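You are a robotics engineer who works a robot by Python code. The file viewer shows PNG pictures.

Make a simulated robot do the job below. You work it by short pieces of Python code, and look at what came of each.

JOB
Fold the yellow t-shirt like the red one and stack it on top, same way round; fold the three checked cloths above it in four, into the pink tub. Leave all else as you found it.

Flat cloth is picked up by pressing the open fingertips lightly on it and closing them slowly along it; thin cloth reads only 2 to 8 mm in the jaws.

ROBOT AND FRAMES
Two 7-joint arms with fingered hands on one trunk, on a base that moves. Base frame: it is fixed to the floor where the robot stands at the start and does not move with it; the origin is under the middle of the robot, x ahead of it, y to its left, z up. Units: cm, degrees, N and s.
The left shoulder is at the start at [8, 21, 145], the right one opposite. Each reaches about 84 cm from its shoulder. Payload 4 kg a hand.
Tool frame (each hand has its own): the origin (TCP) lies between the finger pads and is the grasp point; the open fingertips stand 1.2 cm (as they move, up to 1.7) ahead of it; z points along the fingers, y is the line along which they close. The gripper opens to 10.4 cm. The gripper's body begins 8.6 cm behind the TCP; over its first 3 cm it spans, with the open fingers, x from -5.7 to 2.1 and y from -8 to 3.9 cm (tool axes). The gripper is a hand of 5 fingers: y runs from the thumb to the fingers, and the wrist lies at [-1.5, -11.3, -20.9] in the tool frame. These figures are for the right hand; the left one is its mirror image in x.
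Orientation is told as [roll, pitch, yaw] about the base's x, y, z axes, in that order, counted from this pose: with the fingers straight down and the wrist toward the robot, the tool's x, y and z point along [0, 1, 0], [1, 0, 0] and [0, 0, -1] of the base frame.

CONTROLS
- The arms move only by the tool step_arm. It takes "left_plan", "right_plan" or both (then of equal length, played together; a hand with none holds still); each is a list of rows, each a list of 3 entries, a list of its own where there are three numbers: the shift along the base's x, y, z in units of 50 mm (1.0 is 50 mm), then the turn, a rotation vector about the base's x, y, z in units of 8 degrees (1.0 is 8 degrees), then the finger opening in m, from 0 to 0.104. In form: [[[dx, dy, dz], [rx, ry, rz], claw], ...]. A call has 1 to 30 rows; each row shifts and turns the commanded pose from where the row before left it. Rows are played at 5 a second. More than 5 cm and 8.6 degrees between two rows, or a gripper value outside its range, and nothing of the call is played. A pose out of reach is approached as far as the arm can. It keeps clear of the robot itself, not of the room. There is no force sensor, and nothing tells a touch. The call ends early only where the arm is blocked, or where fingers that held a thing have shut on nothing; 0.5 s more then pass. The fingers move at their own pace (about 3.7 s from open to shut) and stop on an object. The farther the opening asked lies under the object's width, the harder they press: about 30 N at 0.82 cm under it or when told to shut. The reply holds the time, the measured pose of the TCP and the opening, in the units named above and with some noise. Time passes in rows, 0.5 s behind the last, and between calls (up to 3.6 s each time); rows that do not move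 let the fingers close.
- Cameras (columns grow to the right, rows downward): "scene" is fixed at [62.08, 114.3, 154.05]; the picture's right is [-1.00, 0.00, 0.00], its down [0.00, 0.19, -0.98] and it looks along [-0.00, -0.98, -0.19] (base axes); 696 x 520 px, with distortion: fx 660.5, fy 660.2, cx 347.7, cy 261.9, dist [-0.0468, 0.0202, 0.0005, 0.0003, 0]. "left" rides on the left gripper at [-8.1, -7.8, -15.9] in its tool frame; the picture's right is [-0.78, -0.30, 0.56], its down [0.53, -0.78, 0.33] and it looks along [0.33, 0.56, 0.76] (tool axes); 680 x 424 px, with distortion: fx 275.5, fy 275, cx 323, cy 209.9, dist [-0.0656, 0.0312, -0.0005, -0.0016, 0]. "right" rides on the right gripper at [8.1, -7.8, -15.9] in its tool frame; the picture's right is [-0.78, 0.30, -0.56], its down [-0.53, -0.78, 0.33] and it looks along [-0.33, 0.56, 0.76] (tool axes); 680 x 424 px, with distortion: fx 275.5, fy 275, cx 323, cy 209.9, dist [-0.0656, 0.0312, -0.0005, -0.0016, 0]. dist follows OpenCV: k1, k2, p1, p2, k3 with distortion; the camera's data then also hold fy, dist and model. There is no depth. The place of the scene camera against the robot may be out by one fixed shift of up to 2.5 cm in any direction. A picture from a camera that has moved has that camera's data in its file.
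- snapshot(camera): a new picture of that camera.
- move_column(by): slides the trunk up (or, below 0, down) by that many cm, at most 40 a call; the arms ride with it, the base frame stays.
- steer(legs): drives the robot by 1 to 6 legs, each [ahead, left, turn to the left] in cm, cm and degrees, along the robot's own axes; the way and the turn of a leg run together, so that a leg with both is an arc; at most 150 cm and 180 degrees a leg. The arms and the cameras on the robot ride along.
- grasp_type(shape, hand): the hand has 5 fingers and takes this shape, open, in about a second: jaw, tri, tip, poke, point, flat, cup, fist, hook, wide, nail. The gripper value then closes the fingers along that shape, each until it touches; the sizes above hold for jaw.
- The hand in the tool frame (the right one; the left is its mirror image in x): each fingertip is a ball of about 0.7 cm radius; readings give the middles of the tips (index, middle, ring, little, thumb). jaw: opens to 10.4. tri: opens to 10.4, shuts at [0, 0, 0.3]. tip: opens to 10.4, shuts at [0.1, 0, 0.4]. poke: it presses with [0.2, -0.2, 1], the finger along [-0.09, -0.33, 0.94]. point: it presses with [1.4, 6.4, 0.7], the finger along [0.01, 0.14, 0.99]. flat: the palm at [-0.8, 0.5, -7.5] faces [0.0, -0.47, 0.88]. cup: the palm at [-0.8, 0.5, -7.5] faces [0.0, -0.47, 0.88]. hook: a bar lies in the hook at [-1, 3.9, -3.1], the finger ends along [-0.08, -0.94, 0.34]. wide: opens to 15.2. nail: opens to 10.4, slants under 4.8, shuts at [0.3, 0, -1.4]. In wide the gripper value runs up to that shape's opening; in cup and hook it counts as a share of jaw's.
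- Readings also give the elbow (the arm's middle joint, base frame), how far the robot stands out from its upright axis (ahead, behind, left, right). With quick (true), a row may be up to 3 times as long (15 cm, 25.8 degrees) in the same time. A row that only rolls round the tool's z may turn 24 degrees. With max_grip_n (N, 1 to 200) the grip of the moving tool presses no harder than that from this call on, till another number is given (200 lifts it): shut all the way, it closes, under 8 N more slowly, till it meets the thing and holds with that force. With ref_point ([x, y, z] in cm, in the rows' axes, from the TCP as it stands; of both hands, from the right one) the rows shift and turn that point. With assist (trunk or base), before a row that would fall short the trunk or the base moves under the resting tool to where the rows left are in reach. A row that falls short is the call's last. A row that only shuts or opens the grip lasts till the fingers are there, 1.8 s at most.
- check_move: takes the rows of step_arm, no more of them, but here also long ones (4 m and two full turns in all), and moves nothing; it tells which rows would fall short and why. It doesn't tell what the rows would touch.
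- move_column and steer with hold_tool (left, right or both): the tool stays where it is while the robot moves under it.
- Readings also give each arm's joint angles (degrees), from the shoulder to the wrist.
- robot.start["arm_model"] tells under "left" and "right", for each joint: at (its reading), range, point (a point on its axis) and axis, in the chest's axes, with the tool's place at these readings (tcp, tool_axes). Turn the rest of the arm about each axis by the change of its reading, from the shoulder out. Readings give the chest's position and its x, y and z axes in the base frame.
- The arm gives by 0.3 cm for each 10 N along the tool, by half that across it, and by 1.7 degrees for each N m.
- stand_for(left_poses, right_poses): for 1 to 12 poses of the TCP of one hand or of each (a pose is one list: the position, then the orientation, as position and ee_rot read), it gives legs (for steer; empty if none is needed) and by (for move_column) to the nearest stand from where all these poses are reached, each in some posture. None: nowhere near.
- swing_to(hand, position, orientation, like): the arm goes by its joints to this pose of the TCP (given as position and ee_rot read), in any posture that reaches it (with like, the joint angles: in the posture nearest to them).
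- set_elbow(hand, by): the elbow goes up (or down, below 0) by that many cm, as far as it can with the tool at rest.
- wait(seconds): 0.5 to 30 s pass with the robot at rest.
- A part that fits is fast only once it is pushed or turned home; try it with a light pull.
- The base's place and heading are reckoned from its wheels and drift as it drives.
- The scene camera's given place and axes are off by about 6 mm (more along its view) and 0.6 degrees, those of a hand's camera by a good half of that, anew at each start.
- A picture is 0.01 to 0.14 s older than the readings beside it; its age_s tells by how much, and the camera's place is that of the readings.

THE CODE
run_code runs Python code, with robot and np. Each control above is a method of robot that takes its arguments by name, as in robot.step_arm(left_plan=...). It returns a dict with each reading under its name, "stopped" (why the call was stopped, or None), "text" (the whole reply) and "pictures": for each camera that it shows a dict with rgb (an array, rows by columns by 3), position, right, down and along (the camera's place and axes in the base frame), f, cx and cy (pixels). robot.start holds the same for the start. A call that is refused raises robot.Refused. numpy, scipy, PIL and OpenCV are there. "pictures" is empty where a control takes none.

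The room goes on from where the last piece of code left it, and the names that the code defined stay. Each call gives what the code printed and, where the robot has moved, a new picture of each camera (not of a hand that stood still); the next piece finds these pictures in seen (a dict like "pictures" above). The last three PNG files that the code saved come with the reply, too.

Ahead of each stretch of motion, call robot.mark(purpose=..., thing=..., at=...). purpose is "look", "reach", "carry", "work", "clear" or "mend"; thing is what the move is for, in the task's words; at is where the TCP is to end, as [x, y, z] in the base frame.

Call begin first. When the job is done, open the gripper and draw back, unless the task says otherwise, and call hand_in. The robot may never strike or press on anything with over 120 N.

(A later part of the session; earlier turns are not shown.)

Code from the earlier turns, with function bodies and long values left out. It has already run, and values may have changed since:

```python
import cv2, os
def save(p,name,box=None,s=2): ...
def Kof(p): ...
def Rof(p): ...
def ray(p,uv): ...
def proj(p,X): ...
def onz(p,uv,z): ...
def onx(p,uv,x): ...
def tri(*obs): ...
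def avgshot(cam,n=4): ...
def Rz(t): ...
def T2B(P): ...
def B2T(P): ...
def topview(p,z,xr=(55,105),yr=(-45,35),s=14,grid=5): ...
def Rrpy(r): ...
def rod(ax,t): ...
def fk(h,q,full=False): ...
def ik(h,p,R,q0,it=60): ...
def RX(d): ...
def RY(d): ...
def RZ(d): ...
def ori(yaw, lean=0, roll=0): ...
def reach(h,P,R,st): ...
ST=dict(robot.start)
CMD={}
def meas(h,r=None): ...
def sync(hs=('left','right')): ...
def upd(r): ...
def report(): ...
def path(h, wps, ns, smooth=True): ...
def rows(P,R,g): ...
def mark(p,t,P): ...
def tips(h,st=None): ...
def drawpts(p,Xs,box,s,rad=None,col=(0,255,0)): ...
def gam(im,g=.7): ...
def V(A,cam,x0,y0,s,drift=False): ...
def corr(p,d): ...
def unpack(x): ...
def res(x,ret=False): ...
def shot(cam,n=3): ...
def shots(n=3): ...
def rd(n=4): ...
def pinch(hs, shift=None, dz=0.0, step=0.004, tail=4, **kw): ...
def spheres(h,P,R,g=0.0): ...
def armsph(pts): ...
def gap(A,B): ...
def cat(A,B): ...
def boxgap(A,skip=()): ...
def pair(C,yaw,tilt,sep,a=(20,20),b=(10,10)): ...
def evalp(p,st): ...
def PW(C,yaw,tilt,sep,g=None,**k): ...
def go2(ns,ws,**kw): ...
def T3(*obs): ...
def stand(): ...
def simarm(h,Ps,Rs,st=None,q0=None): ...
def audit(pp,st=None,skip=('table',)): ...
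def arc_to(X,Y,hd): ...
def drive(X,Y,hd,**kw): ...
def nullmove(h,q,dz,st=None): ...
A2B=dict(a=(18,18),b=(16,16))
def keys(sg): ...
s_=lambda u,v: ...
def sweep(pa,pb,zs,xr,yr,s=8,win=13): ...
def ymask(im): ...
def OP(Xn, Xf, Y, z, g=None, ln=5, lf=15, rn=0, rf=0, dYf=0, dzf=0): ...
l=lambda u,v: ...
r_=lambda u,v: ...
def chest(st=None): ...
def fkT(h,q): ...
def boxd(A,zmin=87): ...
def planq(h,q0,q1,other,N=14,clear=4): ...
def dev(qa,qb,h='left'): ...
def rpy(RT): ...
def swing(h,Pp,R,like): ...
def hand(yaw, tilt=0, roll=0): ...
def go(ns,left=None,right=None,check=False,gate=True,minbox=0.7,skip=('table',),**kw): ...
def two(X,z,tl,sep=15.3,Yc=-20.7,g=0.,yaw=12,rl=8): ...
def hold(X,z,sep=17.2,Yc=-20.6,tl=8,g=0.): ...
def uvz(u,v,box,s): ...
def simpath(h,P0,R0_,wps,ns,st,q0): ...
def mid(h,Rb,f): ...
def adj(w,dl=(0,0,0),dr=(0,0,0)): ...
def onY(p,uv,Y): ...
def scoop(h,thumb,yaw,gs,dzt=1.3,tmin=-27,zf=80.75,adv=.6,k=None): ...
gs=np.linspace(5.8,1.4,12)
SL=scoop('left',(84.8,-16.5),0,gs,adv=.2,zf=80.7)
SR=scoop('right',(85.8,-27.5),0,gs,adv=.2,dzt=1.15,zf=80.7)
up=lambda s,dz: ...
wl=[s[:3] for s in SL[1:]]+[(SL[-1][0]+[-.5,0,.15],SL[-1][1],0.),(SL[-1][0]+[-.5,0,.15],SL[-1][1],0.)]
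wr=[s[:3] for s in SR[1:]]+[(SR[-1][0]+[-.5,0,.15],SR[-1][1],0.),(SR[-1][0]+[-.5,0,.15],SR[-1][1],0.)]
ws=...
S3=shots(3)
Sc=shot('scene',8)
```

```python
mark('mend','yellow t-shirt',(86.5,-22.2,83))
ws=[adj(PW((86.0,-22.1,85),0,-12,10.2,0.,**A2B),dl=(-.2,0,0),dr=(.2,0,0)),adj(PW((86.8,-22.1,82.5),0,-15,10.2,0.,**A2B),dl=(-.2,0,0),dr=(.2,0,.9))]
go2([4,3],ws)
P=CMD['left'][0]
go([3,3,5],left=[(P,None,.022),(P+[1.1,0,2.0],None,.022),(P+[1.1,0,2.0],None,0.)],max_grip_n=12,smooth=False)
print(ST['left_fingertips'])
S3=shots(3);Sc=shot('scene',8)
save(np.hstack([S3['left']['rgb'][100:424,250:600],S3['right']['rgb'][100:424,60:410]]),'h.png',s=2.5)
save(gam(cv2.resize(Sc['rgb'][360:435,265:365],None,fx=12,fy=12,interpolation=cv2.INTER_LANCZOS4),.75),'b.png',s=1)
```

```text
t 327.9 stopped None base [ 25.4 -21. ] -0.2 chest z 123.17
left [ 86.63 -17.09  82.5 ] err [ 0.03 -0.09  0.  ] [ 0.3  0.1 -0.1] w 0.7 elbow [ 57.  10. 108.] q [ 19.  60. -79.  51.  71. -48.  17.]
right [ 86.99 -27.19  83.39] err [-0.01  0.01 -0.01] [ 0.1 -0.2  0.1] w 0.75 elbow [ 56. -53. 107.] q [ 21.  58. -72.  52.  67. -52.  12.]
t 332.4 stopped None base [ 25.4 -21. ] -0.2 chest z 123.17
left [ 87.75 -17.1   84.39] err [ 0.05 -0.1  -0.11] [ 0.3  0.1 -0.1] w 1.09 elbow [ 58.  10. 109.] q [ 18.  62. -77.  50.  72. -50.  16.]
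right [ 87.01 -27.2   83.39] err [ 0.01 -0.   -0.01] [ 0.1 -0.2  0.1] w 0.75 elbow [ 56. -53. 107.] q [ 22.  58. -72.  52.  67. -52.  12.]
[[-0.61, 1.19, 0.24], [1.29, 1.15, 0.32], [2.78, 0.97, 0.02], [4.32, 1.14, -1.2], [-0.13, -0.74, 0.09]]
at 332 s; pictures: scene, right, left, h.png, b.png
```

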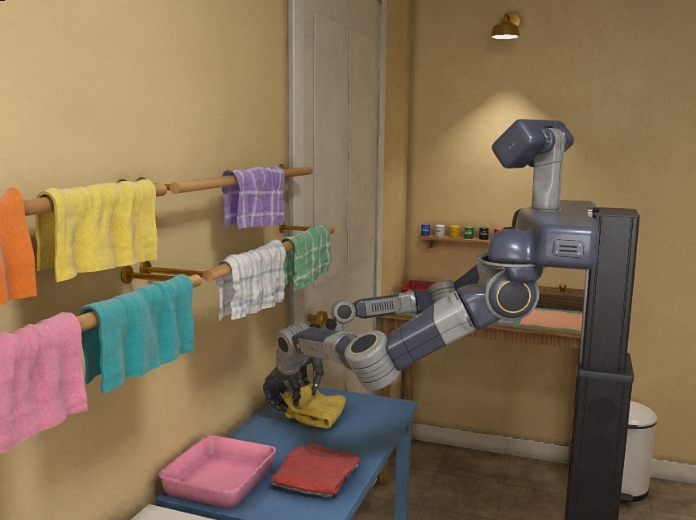

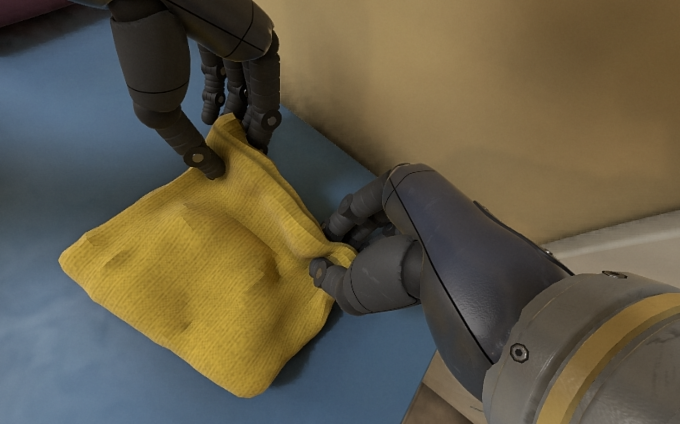

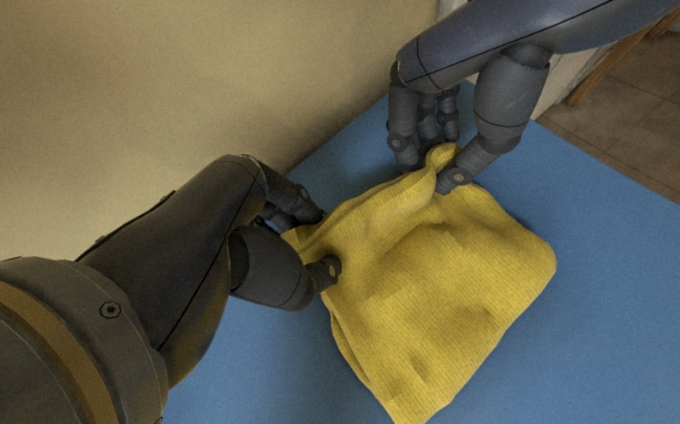

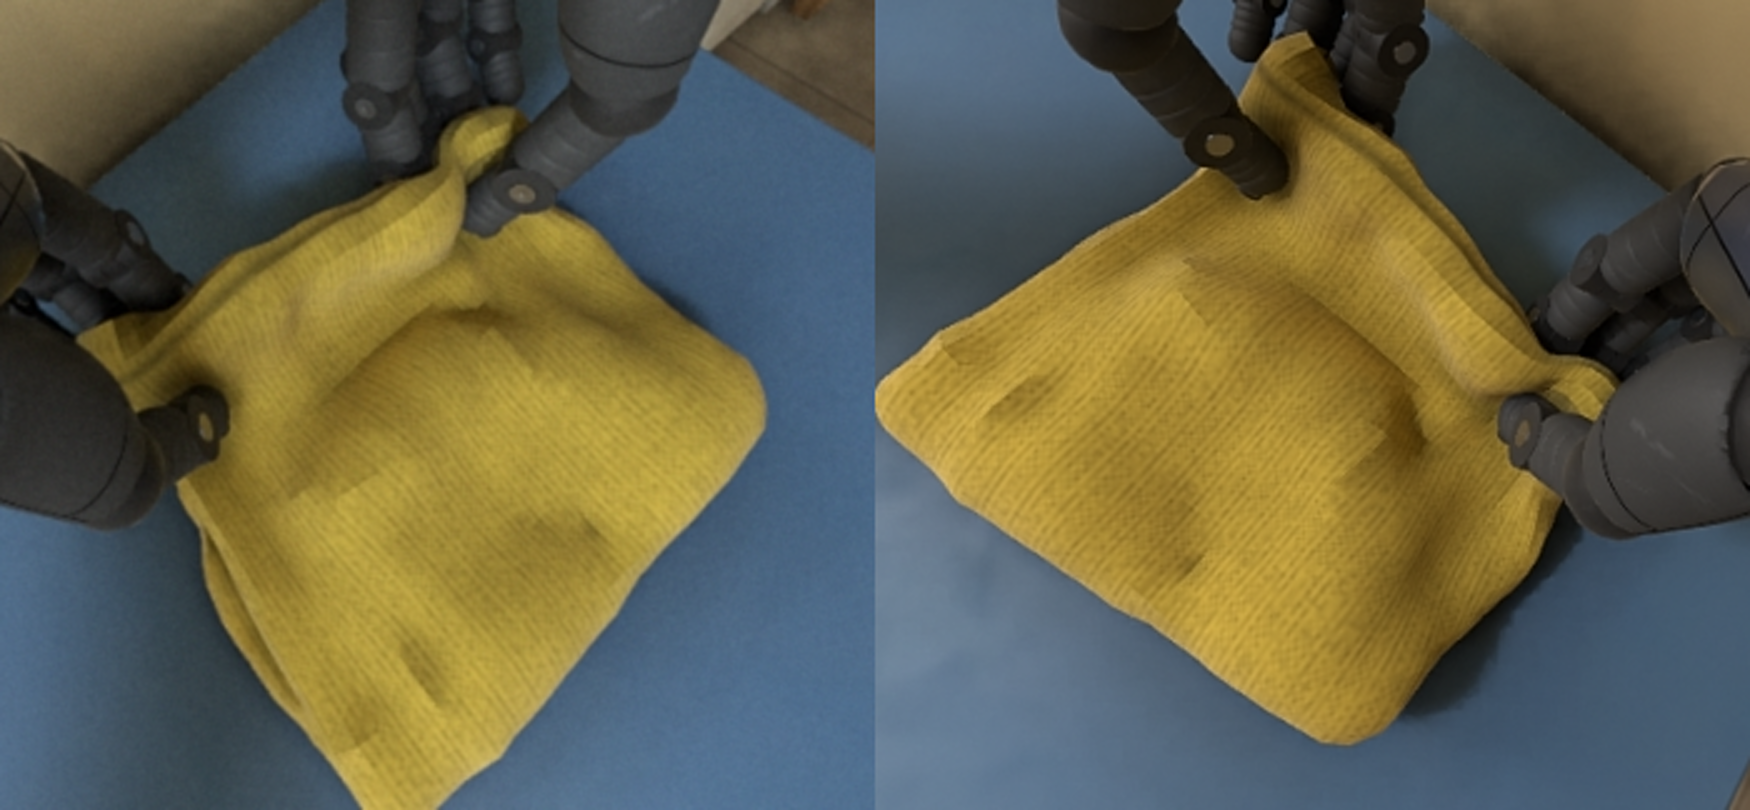

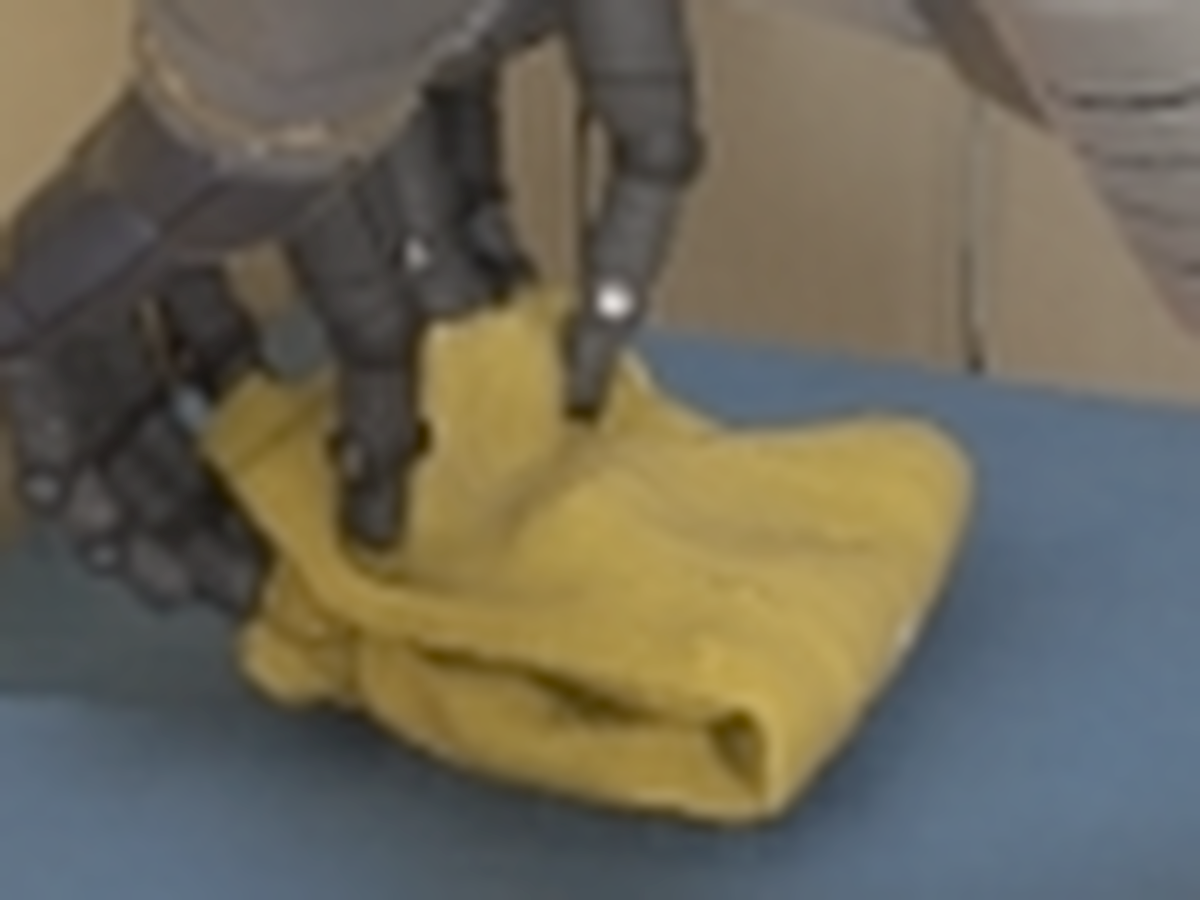

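```python
ws=[adj(PW((85.5,-22.15,88),0,-8,10.2,0.,**A2B),dl=(.3,0,.5),dr=(-.3,0,-.4)),adj(PW((81.5,-22.15,91),0,0,10.2,0.,**A2B),dl=(.2,0,.6),dr=(-.2,0,-.5))]
go2([4,3],ws)
S3=shots(3);Sc=shot('scene',8)
save(np.hstack([S3['left']['rgb'][100:424,250:600],S3['right']['rgb'][100:424,60:410]]),'h.png',s=2.5)
save(gam(cv2.resize(Sc['rgb'][360:435,265:365],None,fx=12,fy=12,interpolation=cv2.INTER_LANCZOS4),.75),'b.png',s=1)
```

```text
t 334.4 stopped None base [ 25.4 -21. ] -0.2 chest z 123.04
left [ 81.73 -17.16  91.52] err [ 0.03 -0.11 -0.08] [ 0.1  0.2 -0.1] w 0.81 elbow [ 53.  17. 108.] q [ 36.  59. -84.  87.  47. -51.  40.]
right [ 81.34 -27.22  90.45] err [ 0.04  0.03 -0.05] [-0.1  0.4 -0.2] w 0.75 elbow [ 50. -59. 105.] q [ 40.  53. -80.  88.  46. -53.  32.]
at 335 s; pictures: scene, right, left, h.png, b.png
```

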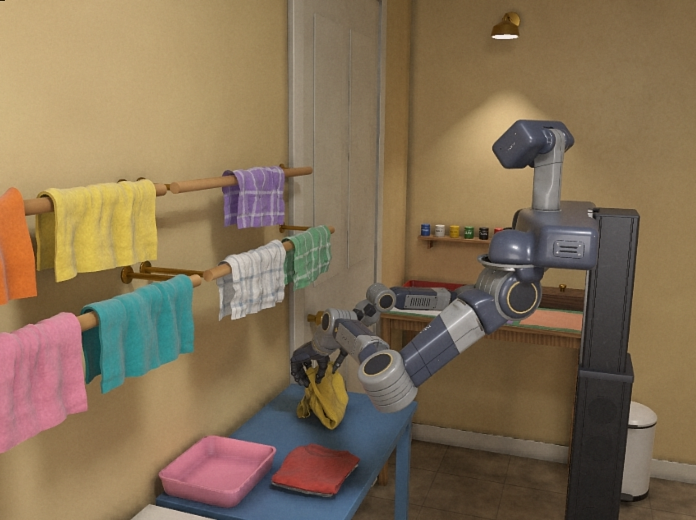

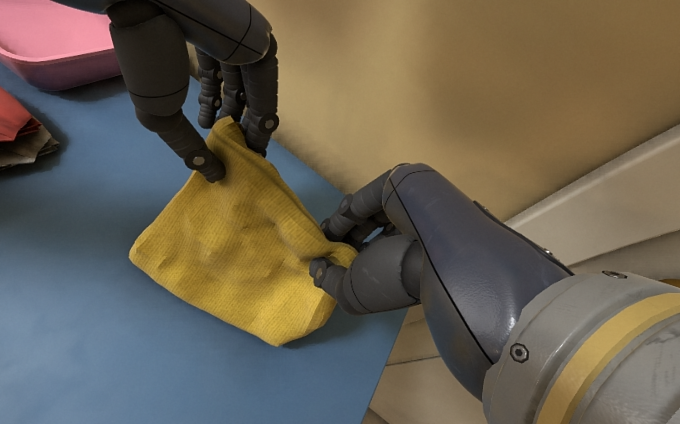

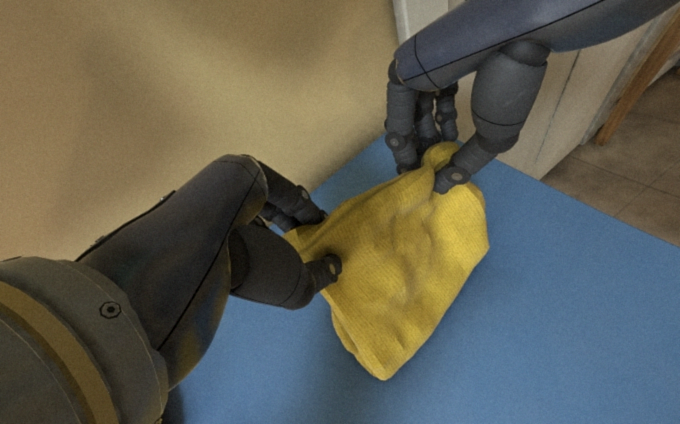

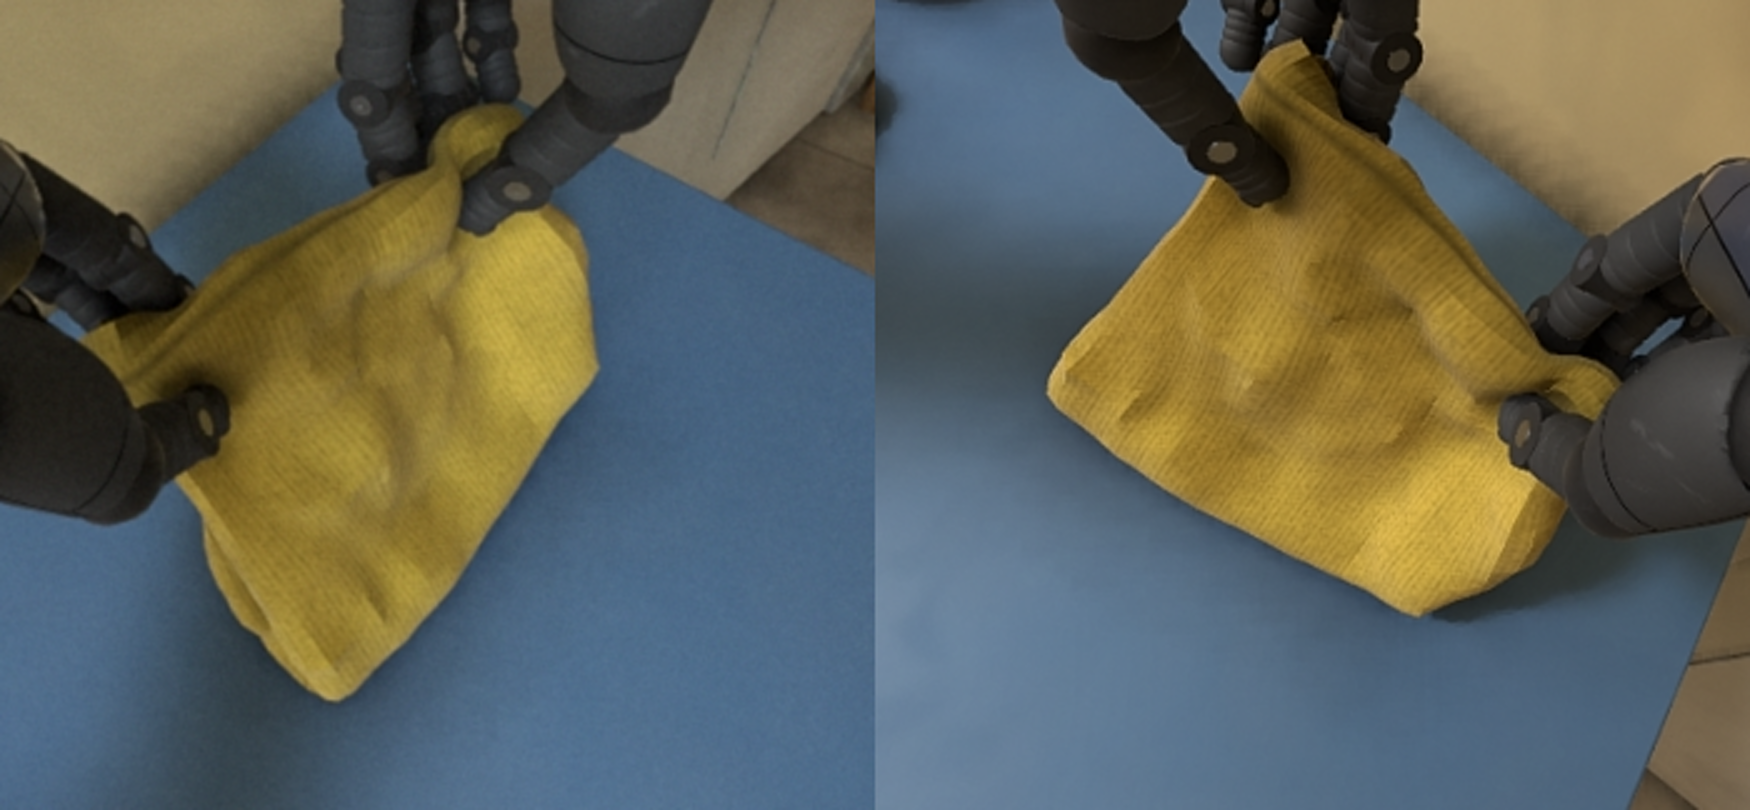

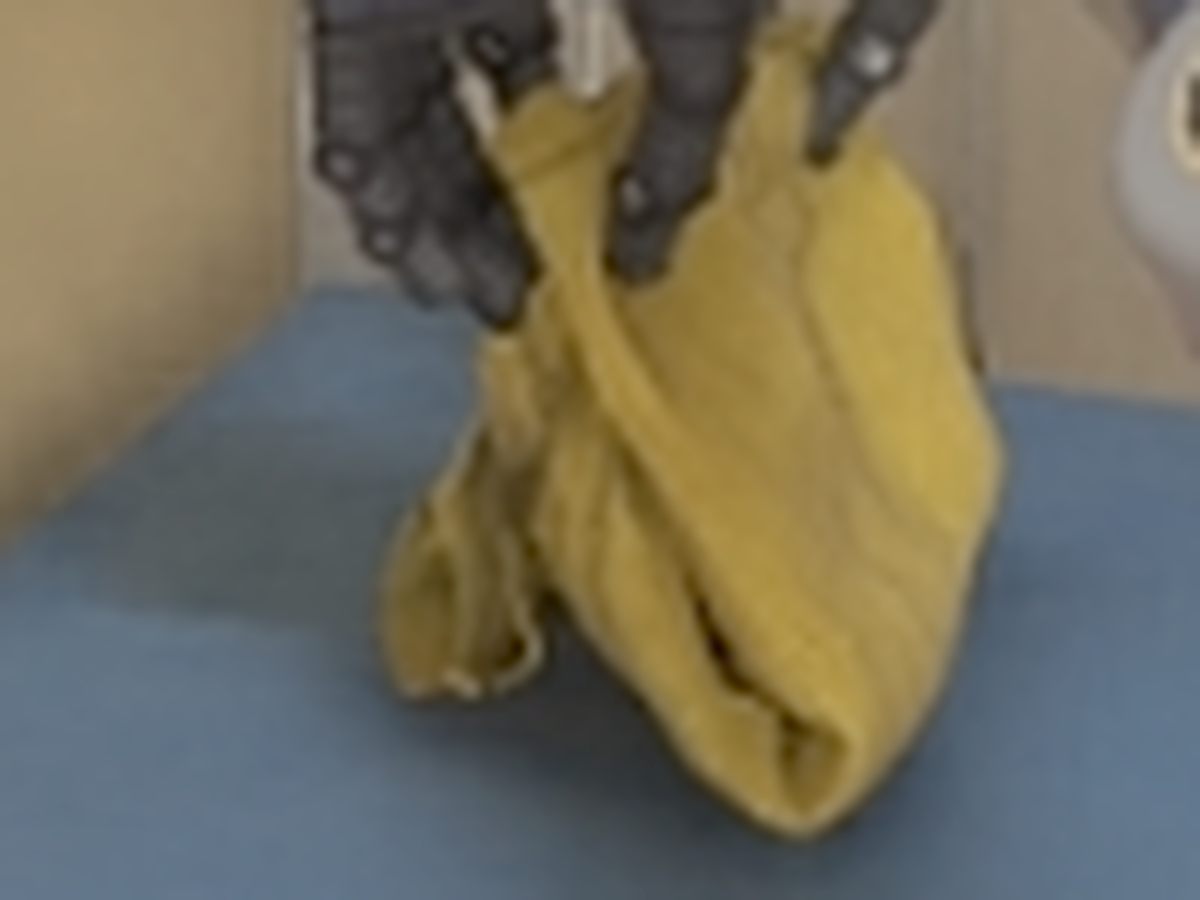

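```python
P=CMD['left'][0]
go([4,2],left=[(P+[.3,0,-.8],None,.027),(P+[.3,0,-.8],None,.027)],smooth=False)
S3=shots(3);Sc=shot('scene',8)
save(np.hstack([S3['left']['rgb'][100:424,250:600],S3['right']['rgb'][80:404,60:410]]),'h.png',s=2.5)
save(gam(cv2.resize(Sc['rgb'][360:435,265:365],None,fx=12,fy=12,interpolation=cv2.INTER_LANCZOS4),.75),'b.png',s=1)
```

```text
t 336.5 stopped None base [ 25.4 -21. ] -0.2 chest z 123.1
left [ 81.95 -17.18  90.74] err [-0.05 -0.13 -0.06] [ 0.   0.2 -0.2] w 2.86 elbow [ 53.  17. 108.] q [ 36.  59. -85.  86.  47. -49.  40.]
right [ 81.27 -27.25  90.53] err [-0.03  0.    0.03] [ 0.   0.  -0.2] w 0.75 elbow [ 50. -59. 105.] q [ 40.  53. -80.  88.  45. -53.  31.]
at 337 s; pictures: scene, left, h.png, b.png
```

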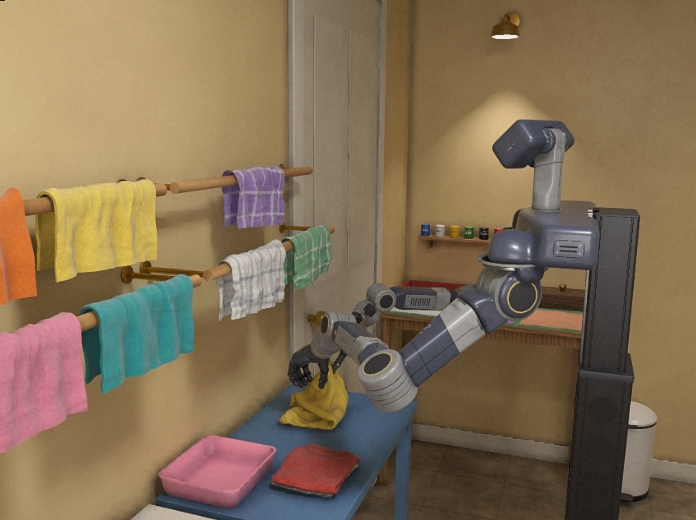

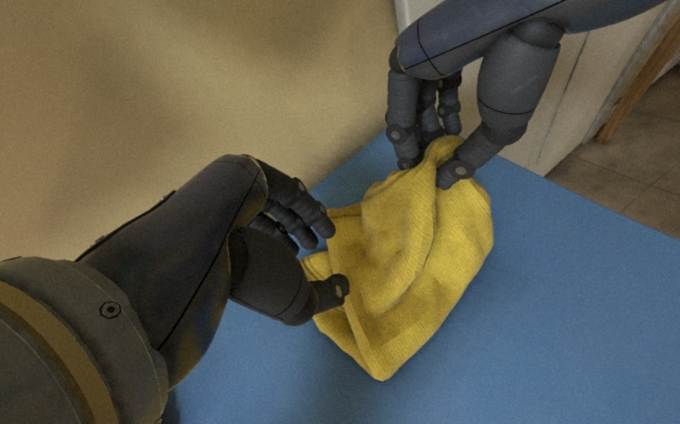

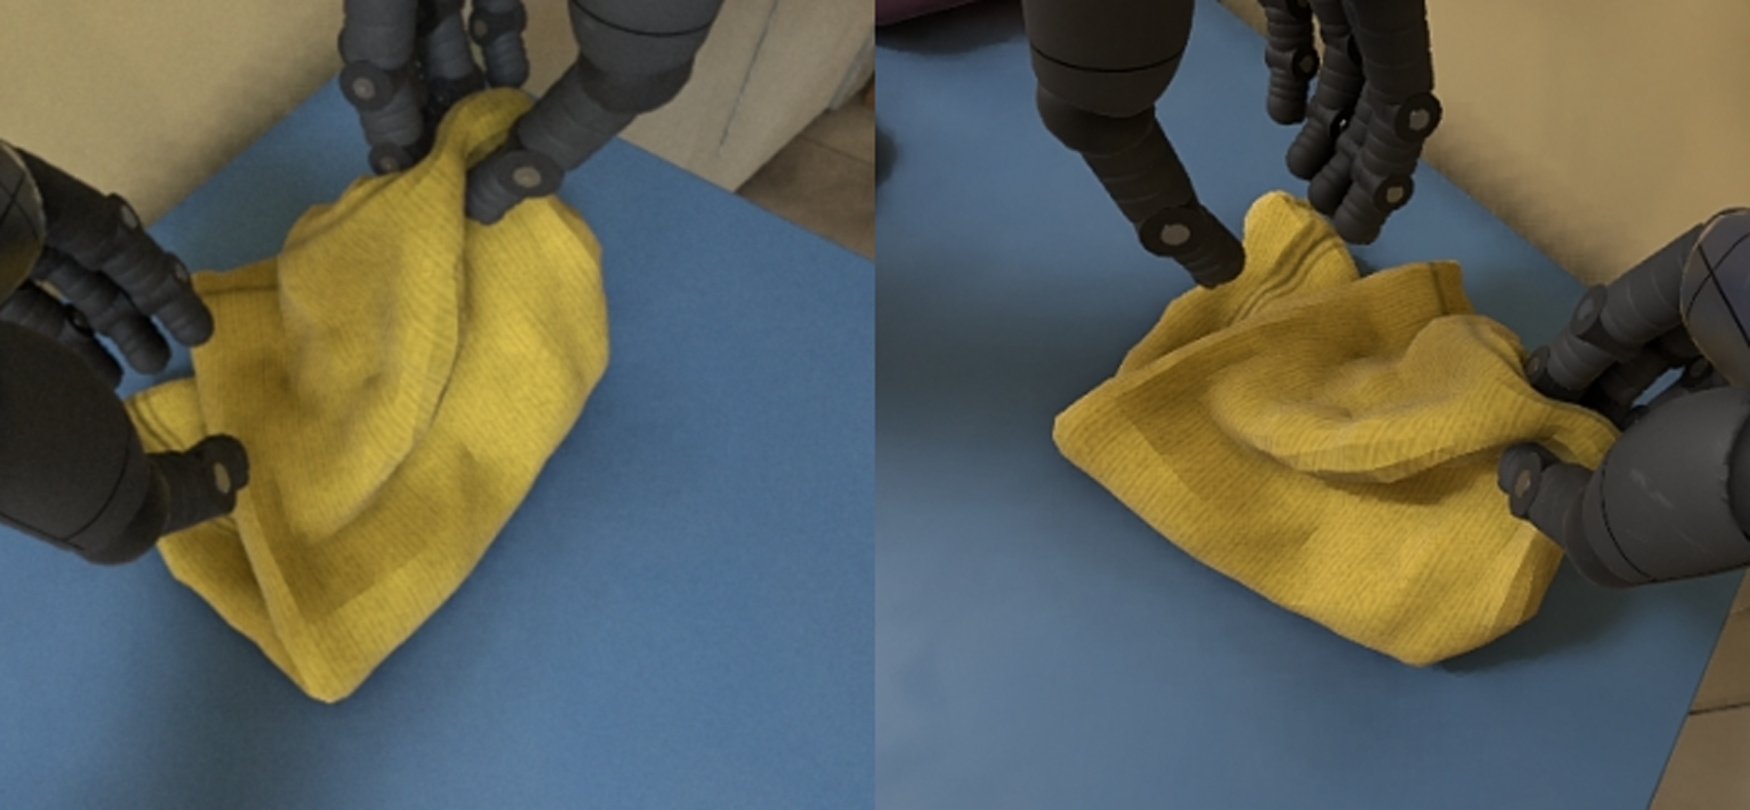

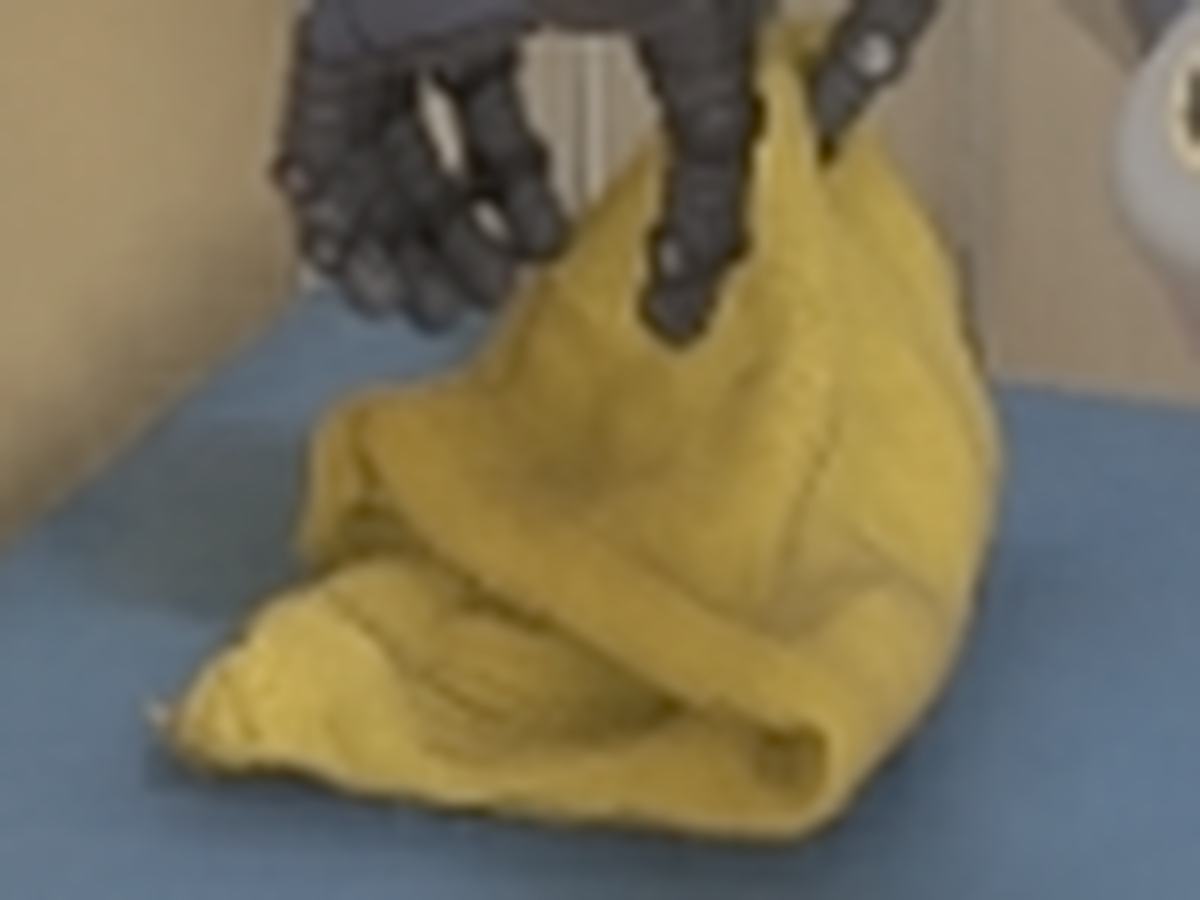

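```python
L,Rr=S3['left'],S3['right']
def hl(u,v): return uvz(u,v,(250,100),2.5)
def hr(u,v): return uvz(u-875,v,(60,80),2.5)
print('corner',T3((L,hl(190,273)),(Rr,hr(1460,262))),T3((L,hl(190,273)),(Rr,hr(1460,262)),(Sc,uvz(335,410,(265,360),12))))
print('edge stitch',T3((L,hl(195,296)),(Rr,hr(1430,263))))
print('fold corner',T3((L,hl(330,700)),(Rr,hr(1055,430))))
save(Rr['rgb'],'c.png',box=(120,140,360,360),s=5)
save(L['rgb'],'a.png',box=(280,120,510,390),s=4.2)
```

```text
corner (array([ 89.6, -20.1,  85.2]), [0.0, 0.0]) (array([ 89.8, -20. ,  85.1]), [0.1, 0.11, 0.21])
edge stitch (array([ 87.8, -19.4,  86. ]), [0.0, 0.0])
fold corner (array([ 74.7, -14.4,  82.9]), [0.05, 0.05])
at 337 s; pictures: c.png, a.png
```

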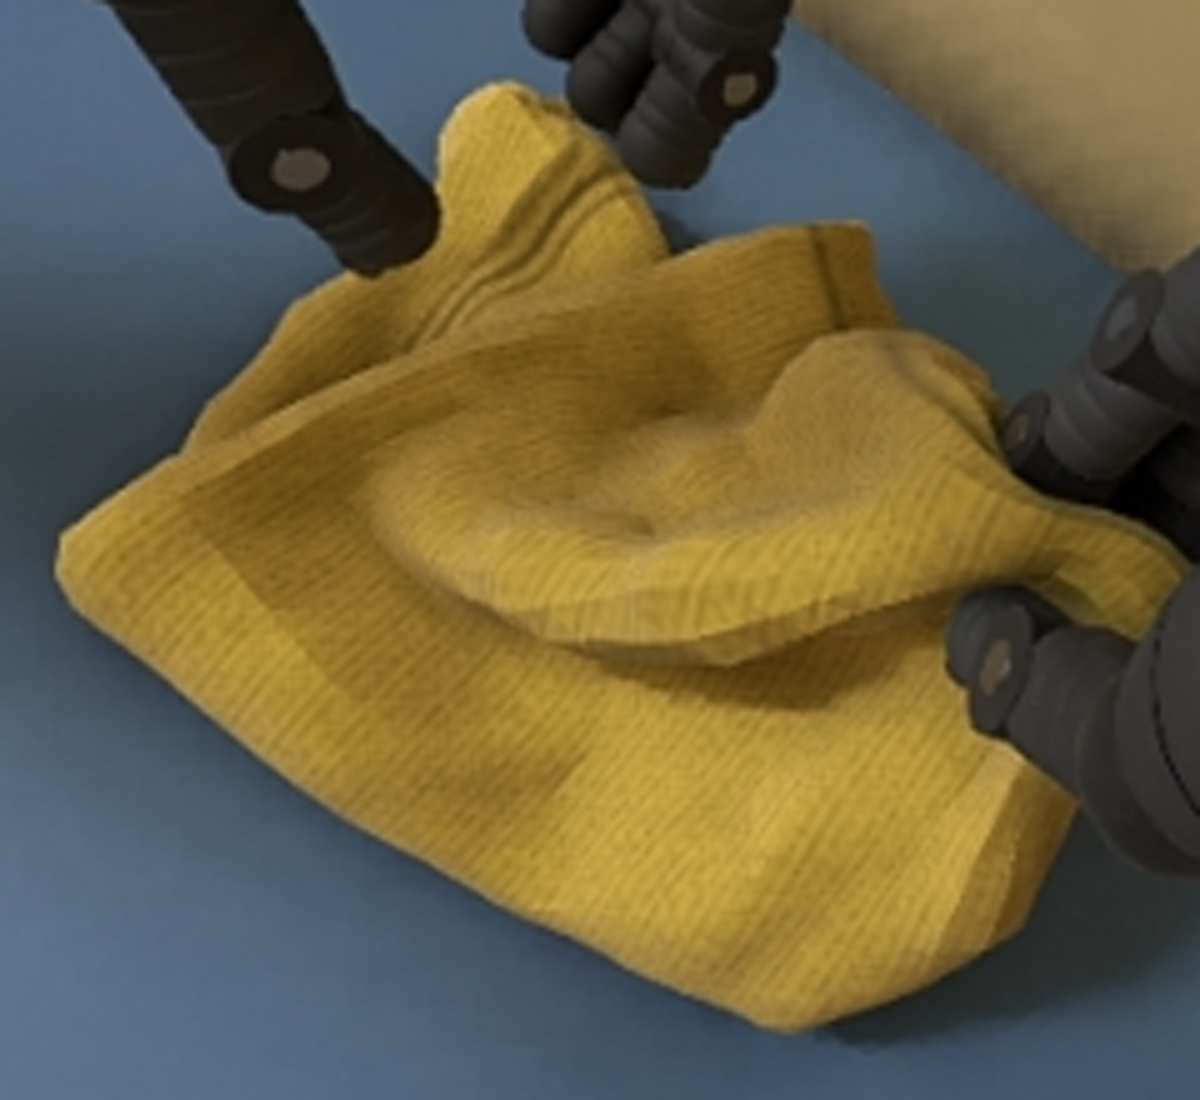

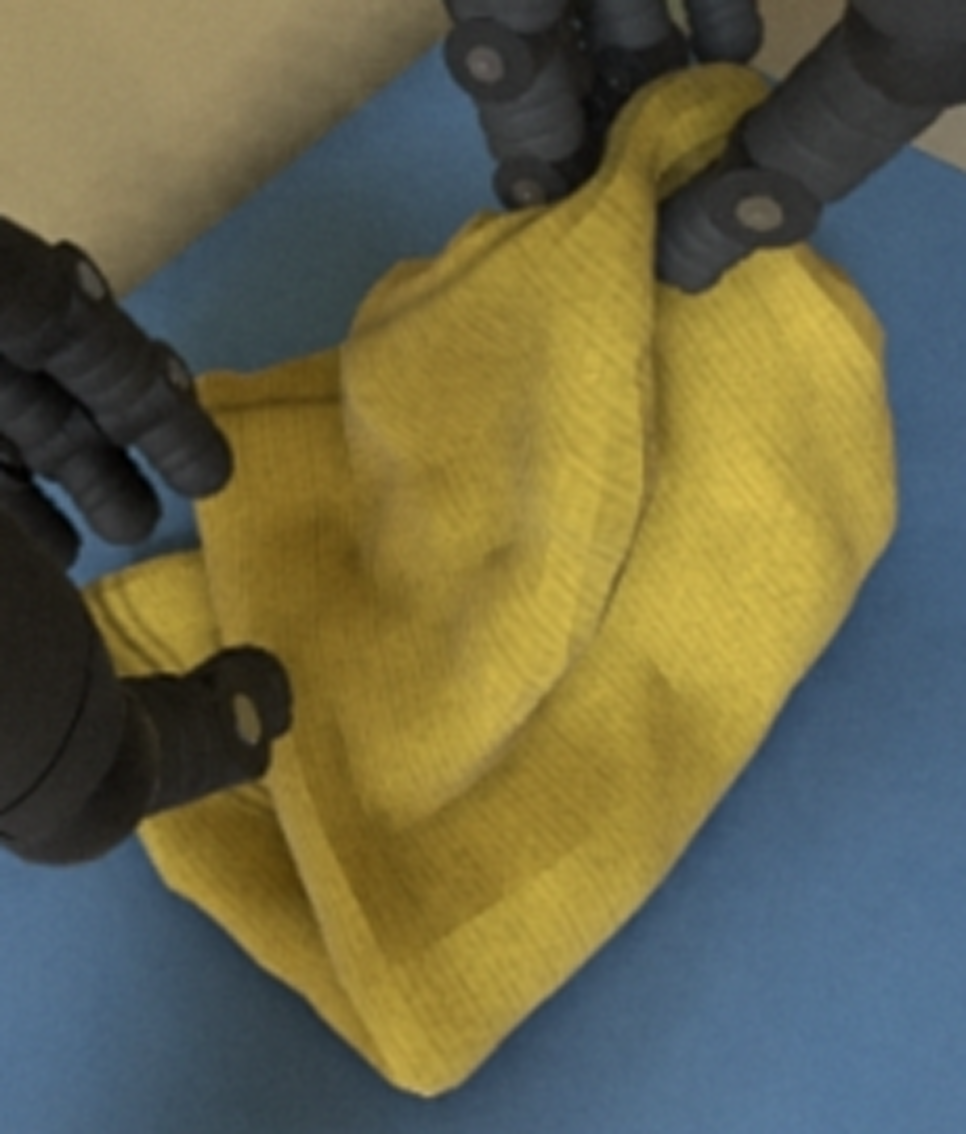

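```python
RL=pair((0,0,0),0,-16,10,a=(22,22),b=(16,16))['left'][1]
wl=[((86.5,-19,90.5),mid('left',RL,.7),.038),((88.6,-19.9,88.3),RL,.04),((88.5,-19.9,85.5),RL,.04)]
pp={'left':path('left',wl,[3,2,3]),'right':path('right',[(None,None,None)],[8])};audit(pp)
print((np.array([[-.6,2.75,.41],[1.04,2.8,.42],[2.7,2.8,0],[0,-2.8,.26]])@RL.T+wl[-1][0]).round(2))
mark('mend','yellow t-shirt hem',wl[-1][0])
go([3,2,3],left=wl)
S3=shots(2);Sc=shot('scene',6)
save(np.hstack([S3['left']['rgb'][100:424,250:600],S3['right']['rgb'][80:404,60:410]]),'h.png',s=2.5)
save(gam(cv2.resize(Sc['rgb'][360:435,265:365],None,fx=12,fy=12,interpolation=cv2.INTER_LANCZOS4),.75),'b.png',s=1)
```

```text
left ik err 0.00 margin 42 box (np.float64(1.9), 'green') arm-table (np.float64(3.6), 'green') q [ 13.  64. -74.  44.  76. -51.  10.]
right ik err 0.00 margin 59 box (np.float64(10.8), 'green') arm-table (np.float64(15.0), 'green') q [ 40.  51. -79.  88.  45. -53.  30.]
arms gap 3.8
[[ 90.75 -21.54  84.9 ]
 [ 91.27 -20.1   84.31]
 [ 91.86 -18.5   84.12]
 [ 85.86 -18.96  85.7 ]]
t 339.5 stopped None base [ 25.4 -21. ] -0.2 chest z 123.17
left [ 88.55 -20.03  85.38] err [ 0.05 -0.13 -0.12] [-0.  -0.1  0.1] w 4.06 elbow [ 59.   8. 110.] q [ 13.  64. -75.  44.  77. -50.  11.]
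right [ 81.3  -27.24  90.53] err [-0.    0.01  0.03] [ 0.1  0.  -0.2] w 0.75 elbow [ 50. -59. 105.] q [ 40.  52. -80.  88.  45. -53.  32.]
at 339 s; pictures: scene, left, h.png, b.png
```

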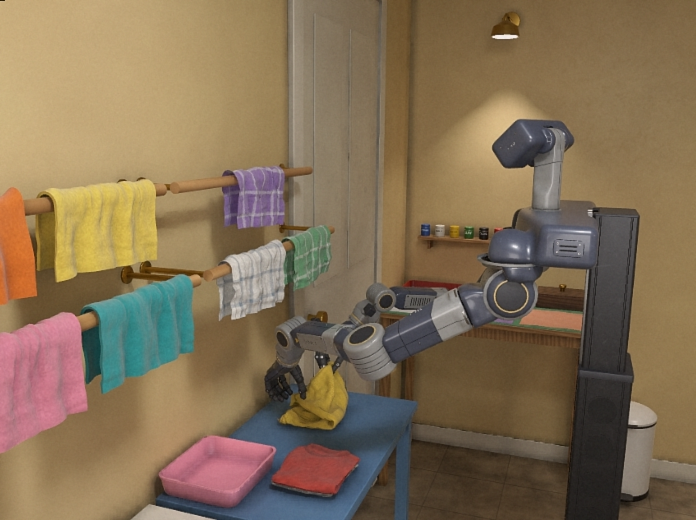

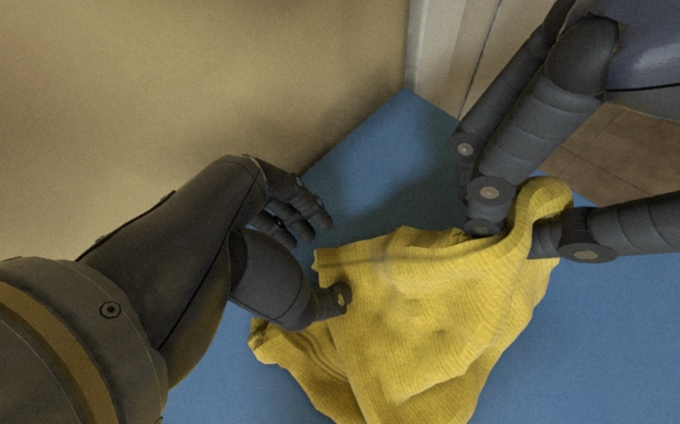

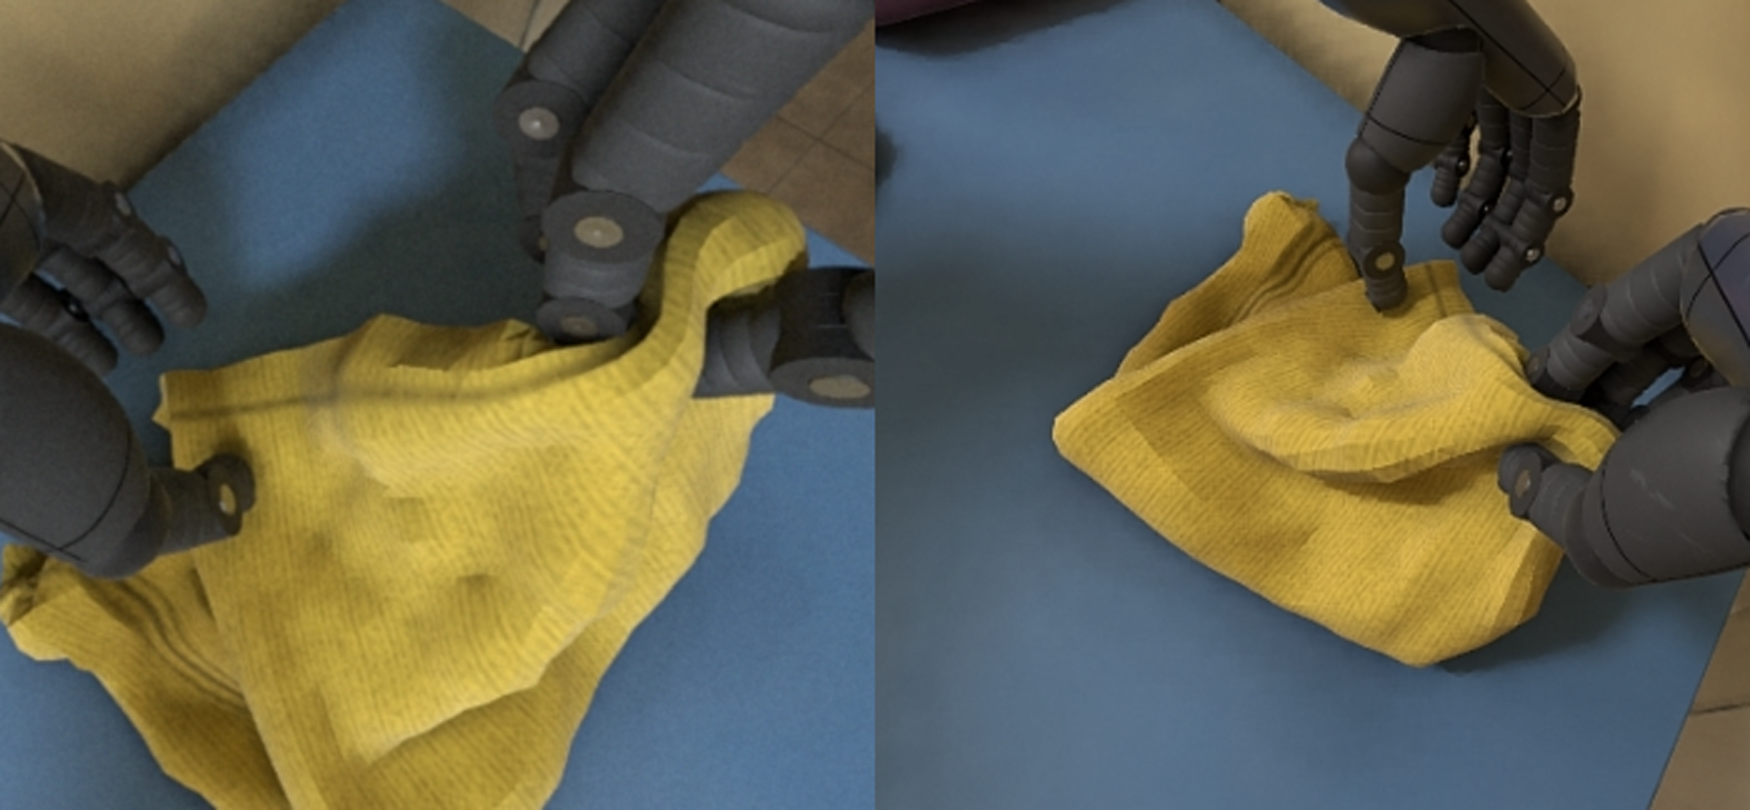

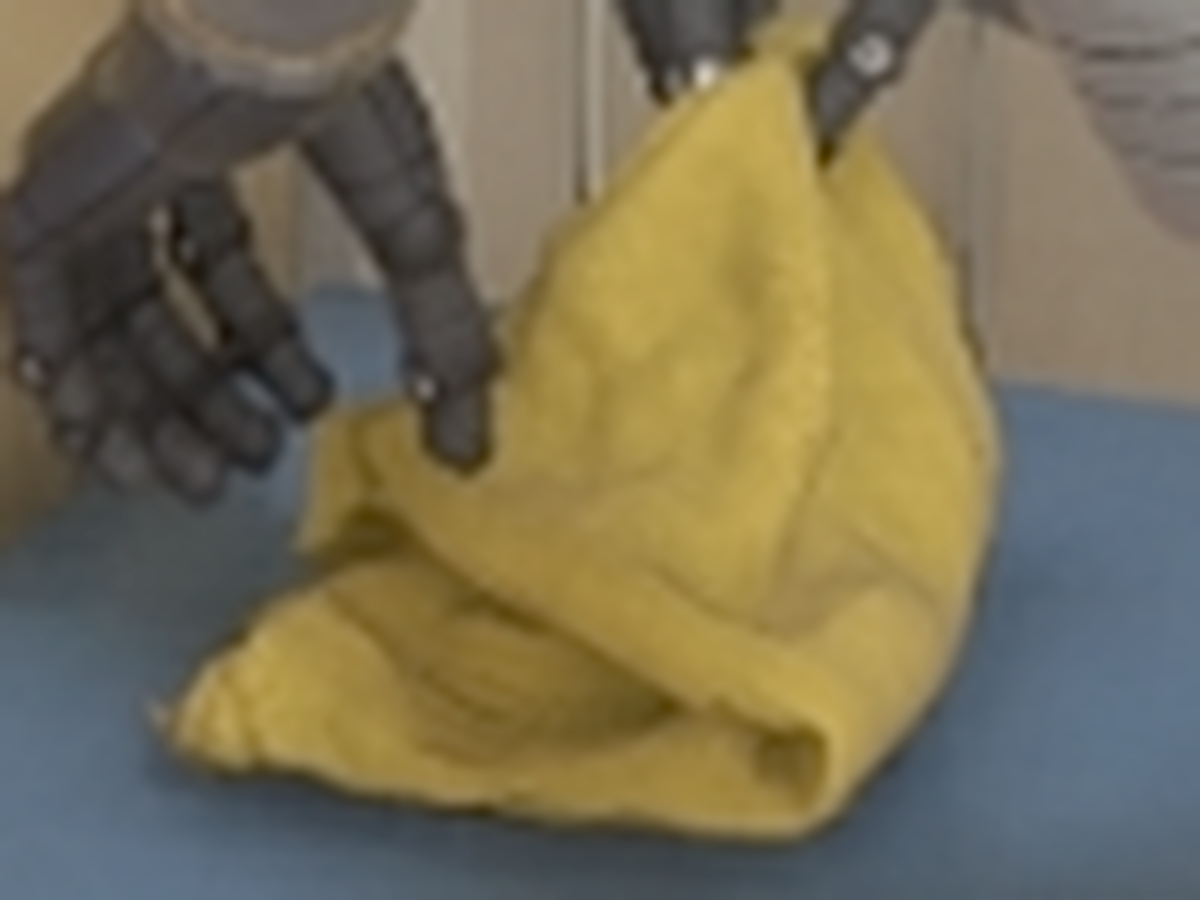

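```python
P=CMD['left'][0]
go([2],left=[(P+[-.2,-.6,-.7],None,None)])
pinch(['left'],shift={'left':(-.7,0,0)},max_grip_n=12)
S3=shots(2);Sc=shot('scene',6)
save(np.hstack([S3['left']['rgb'][100:424,250:600],S3['right']['rgb'][80:404,60:410]]),'h.png',s=2.5)
save(gam(cv2.resize(Sc['rgb'][360:435,265:365],None,fx=12,fy=12,interpolation=cv2.INTER_LANCZOS4),.75),'b.png',s=1)
```

```text
t 340.1 stopped None base [ 25.4 -21. ] -0.2 chest z 123.17
left [ 88.32 -20.7   84.73] err [ 0.02 -0.2  -0.07] [ 0.  -0.1  0.1] w 4.06 elbow [ 59.   7. 109.] q [ 12.  64. -75.  44.  76. -50.  11.]
right [ 81.29 -27.25  90.53] err [-0.01  0.    0.03] [ 0.1  0.  -0.2] w 0.75 elbow [ 50. -59. 105.] q [ 40.  52. -80.  88.  45. -53.  32.]
t 343.8 stopped None base [ 25.4 -21. ] -0.2 chest z 123.17
left [ 87.59 -20.65  84.67] err [-0.01 -0.15 -0.13] [ 0.  -0.1  0.1] w 0.86 elbow [ 59.   8. 109.] q [ 13.  63. -76.  46.  75. -50.  13.]
right [ 81.3  -27.24  90.53] err [-0.    0.01  0.03] [ 0.1  0.  -0.2] w 0.75 elbow [ 50. -59. 105.] q [ 40.  52. -80.  88.  45. -53.  31.]
{'left': [[-0.59, 0.93, 0.3], [1.08, 0.94, 0.17], [2.85, 0.85, 0.01], [4.3, 1.06, -1.24], [-0.14, -0.03, -0.05]]}
at 344 s; pictures: scene, left, h.png, b.png
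```

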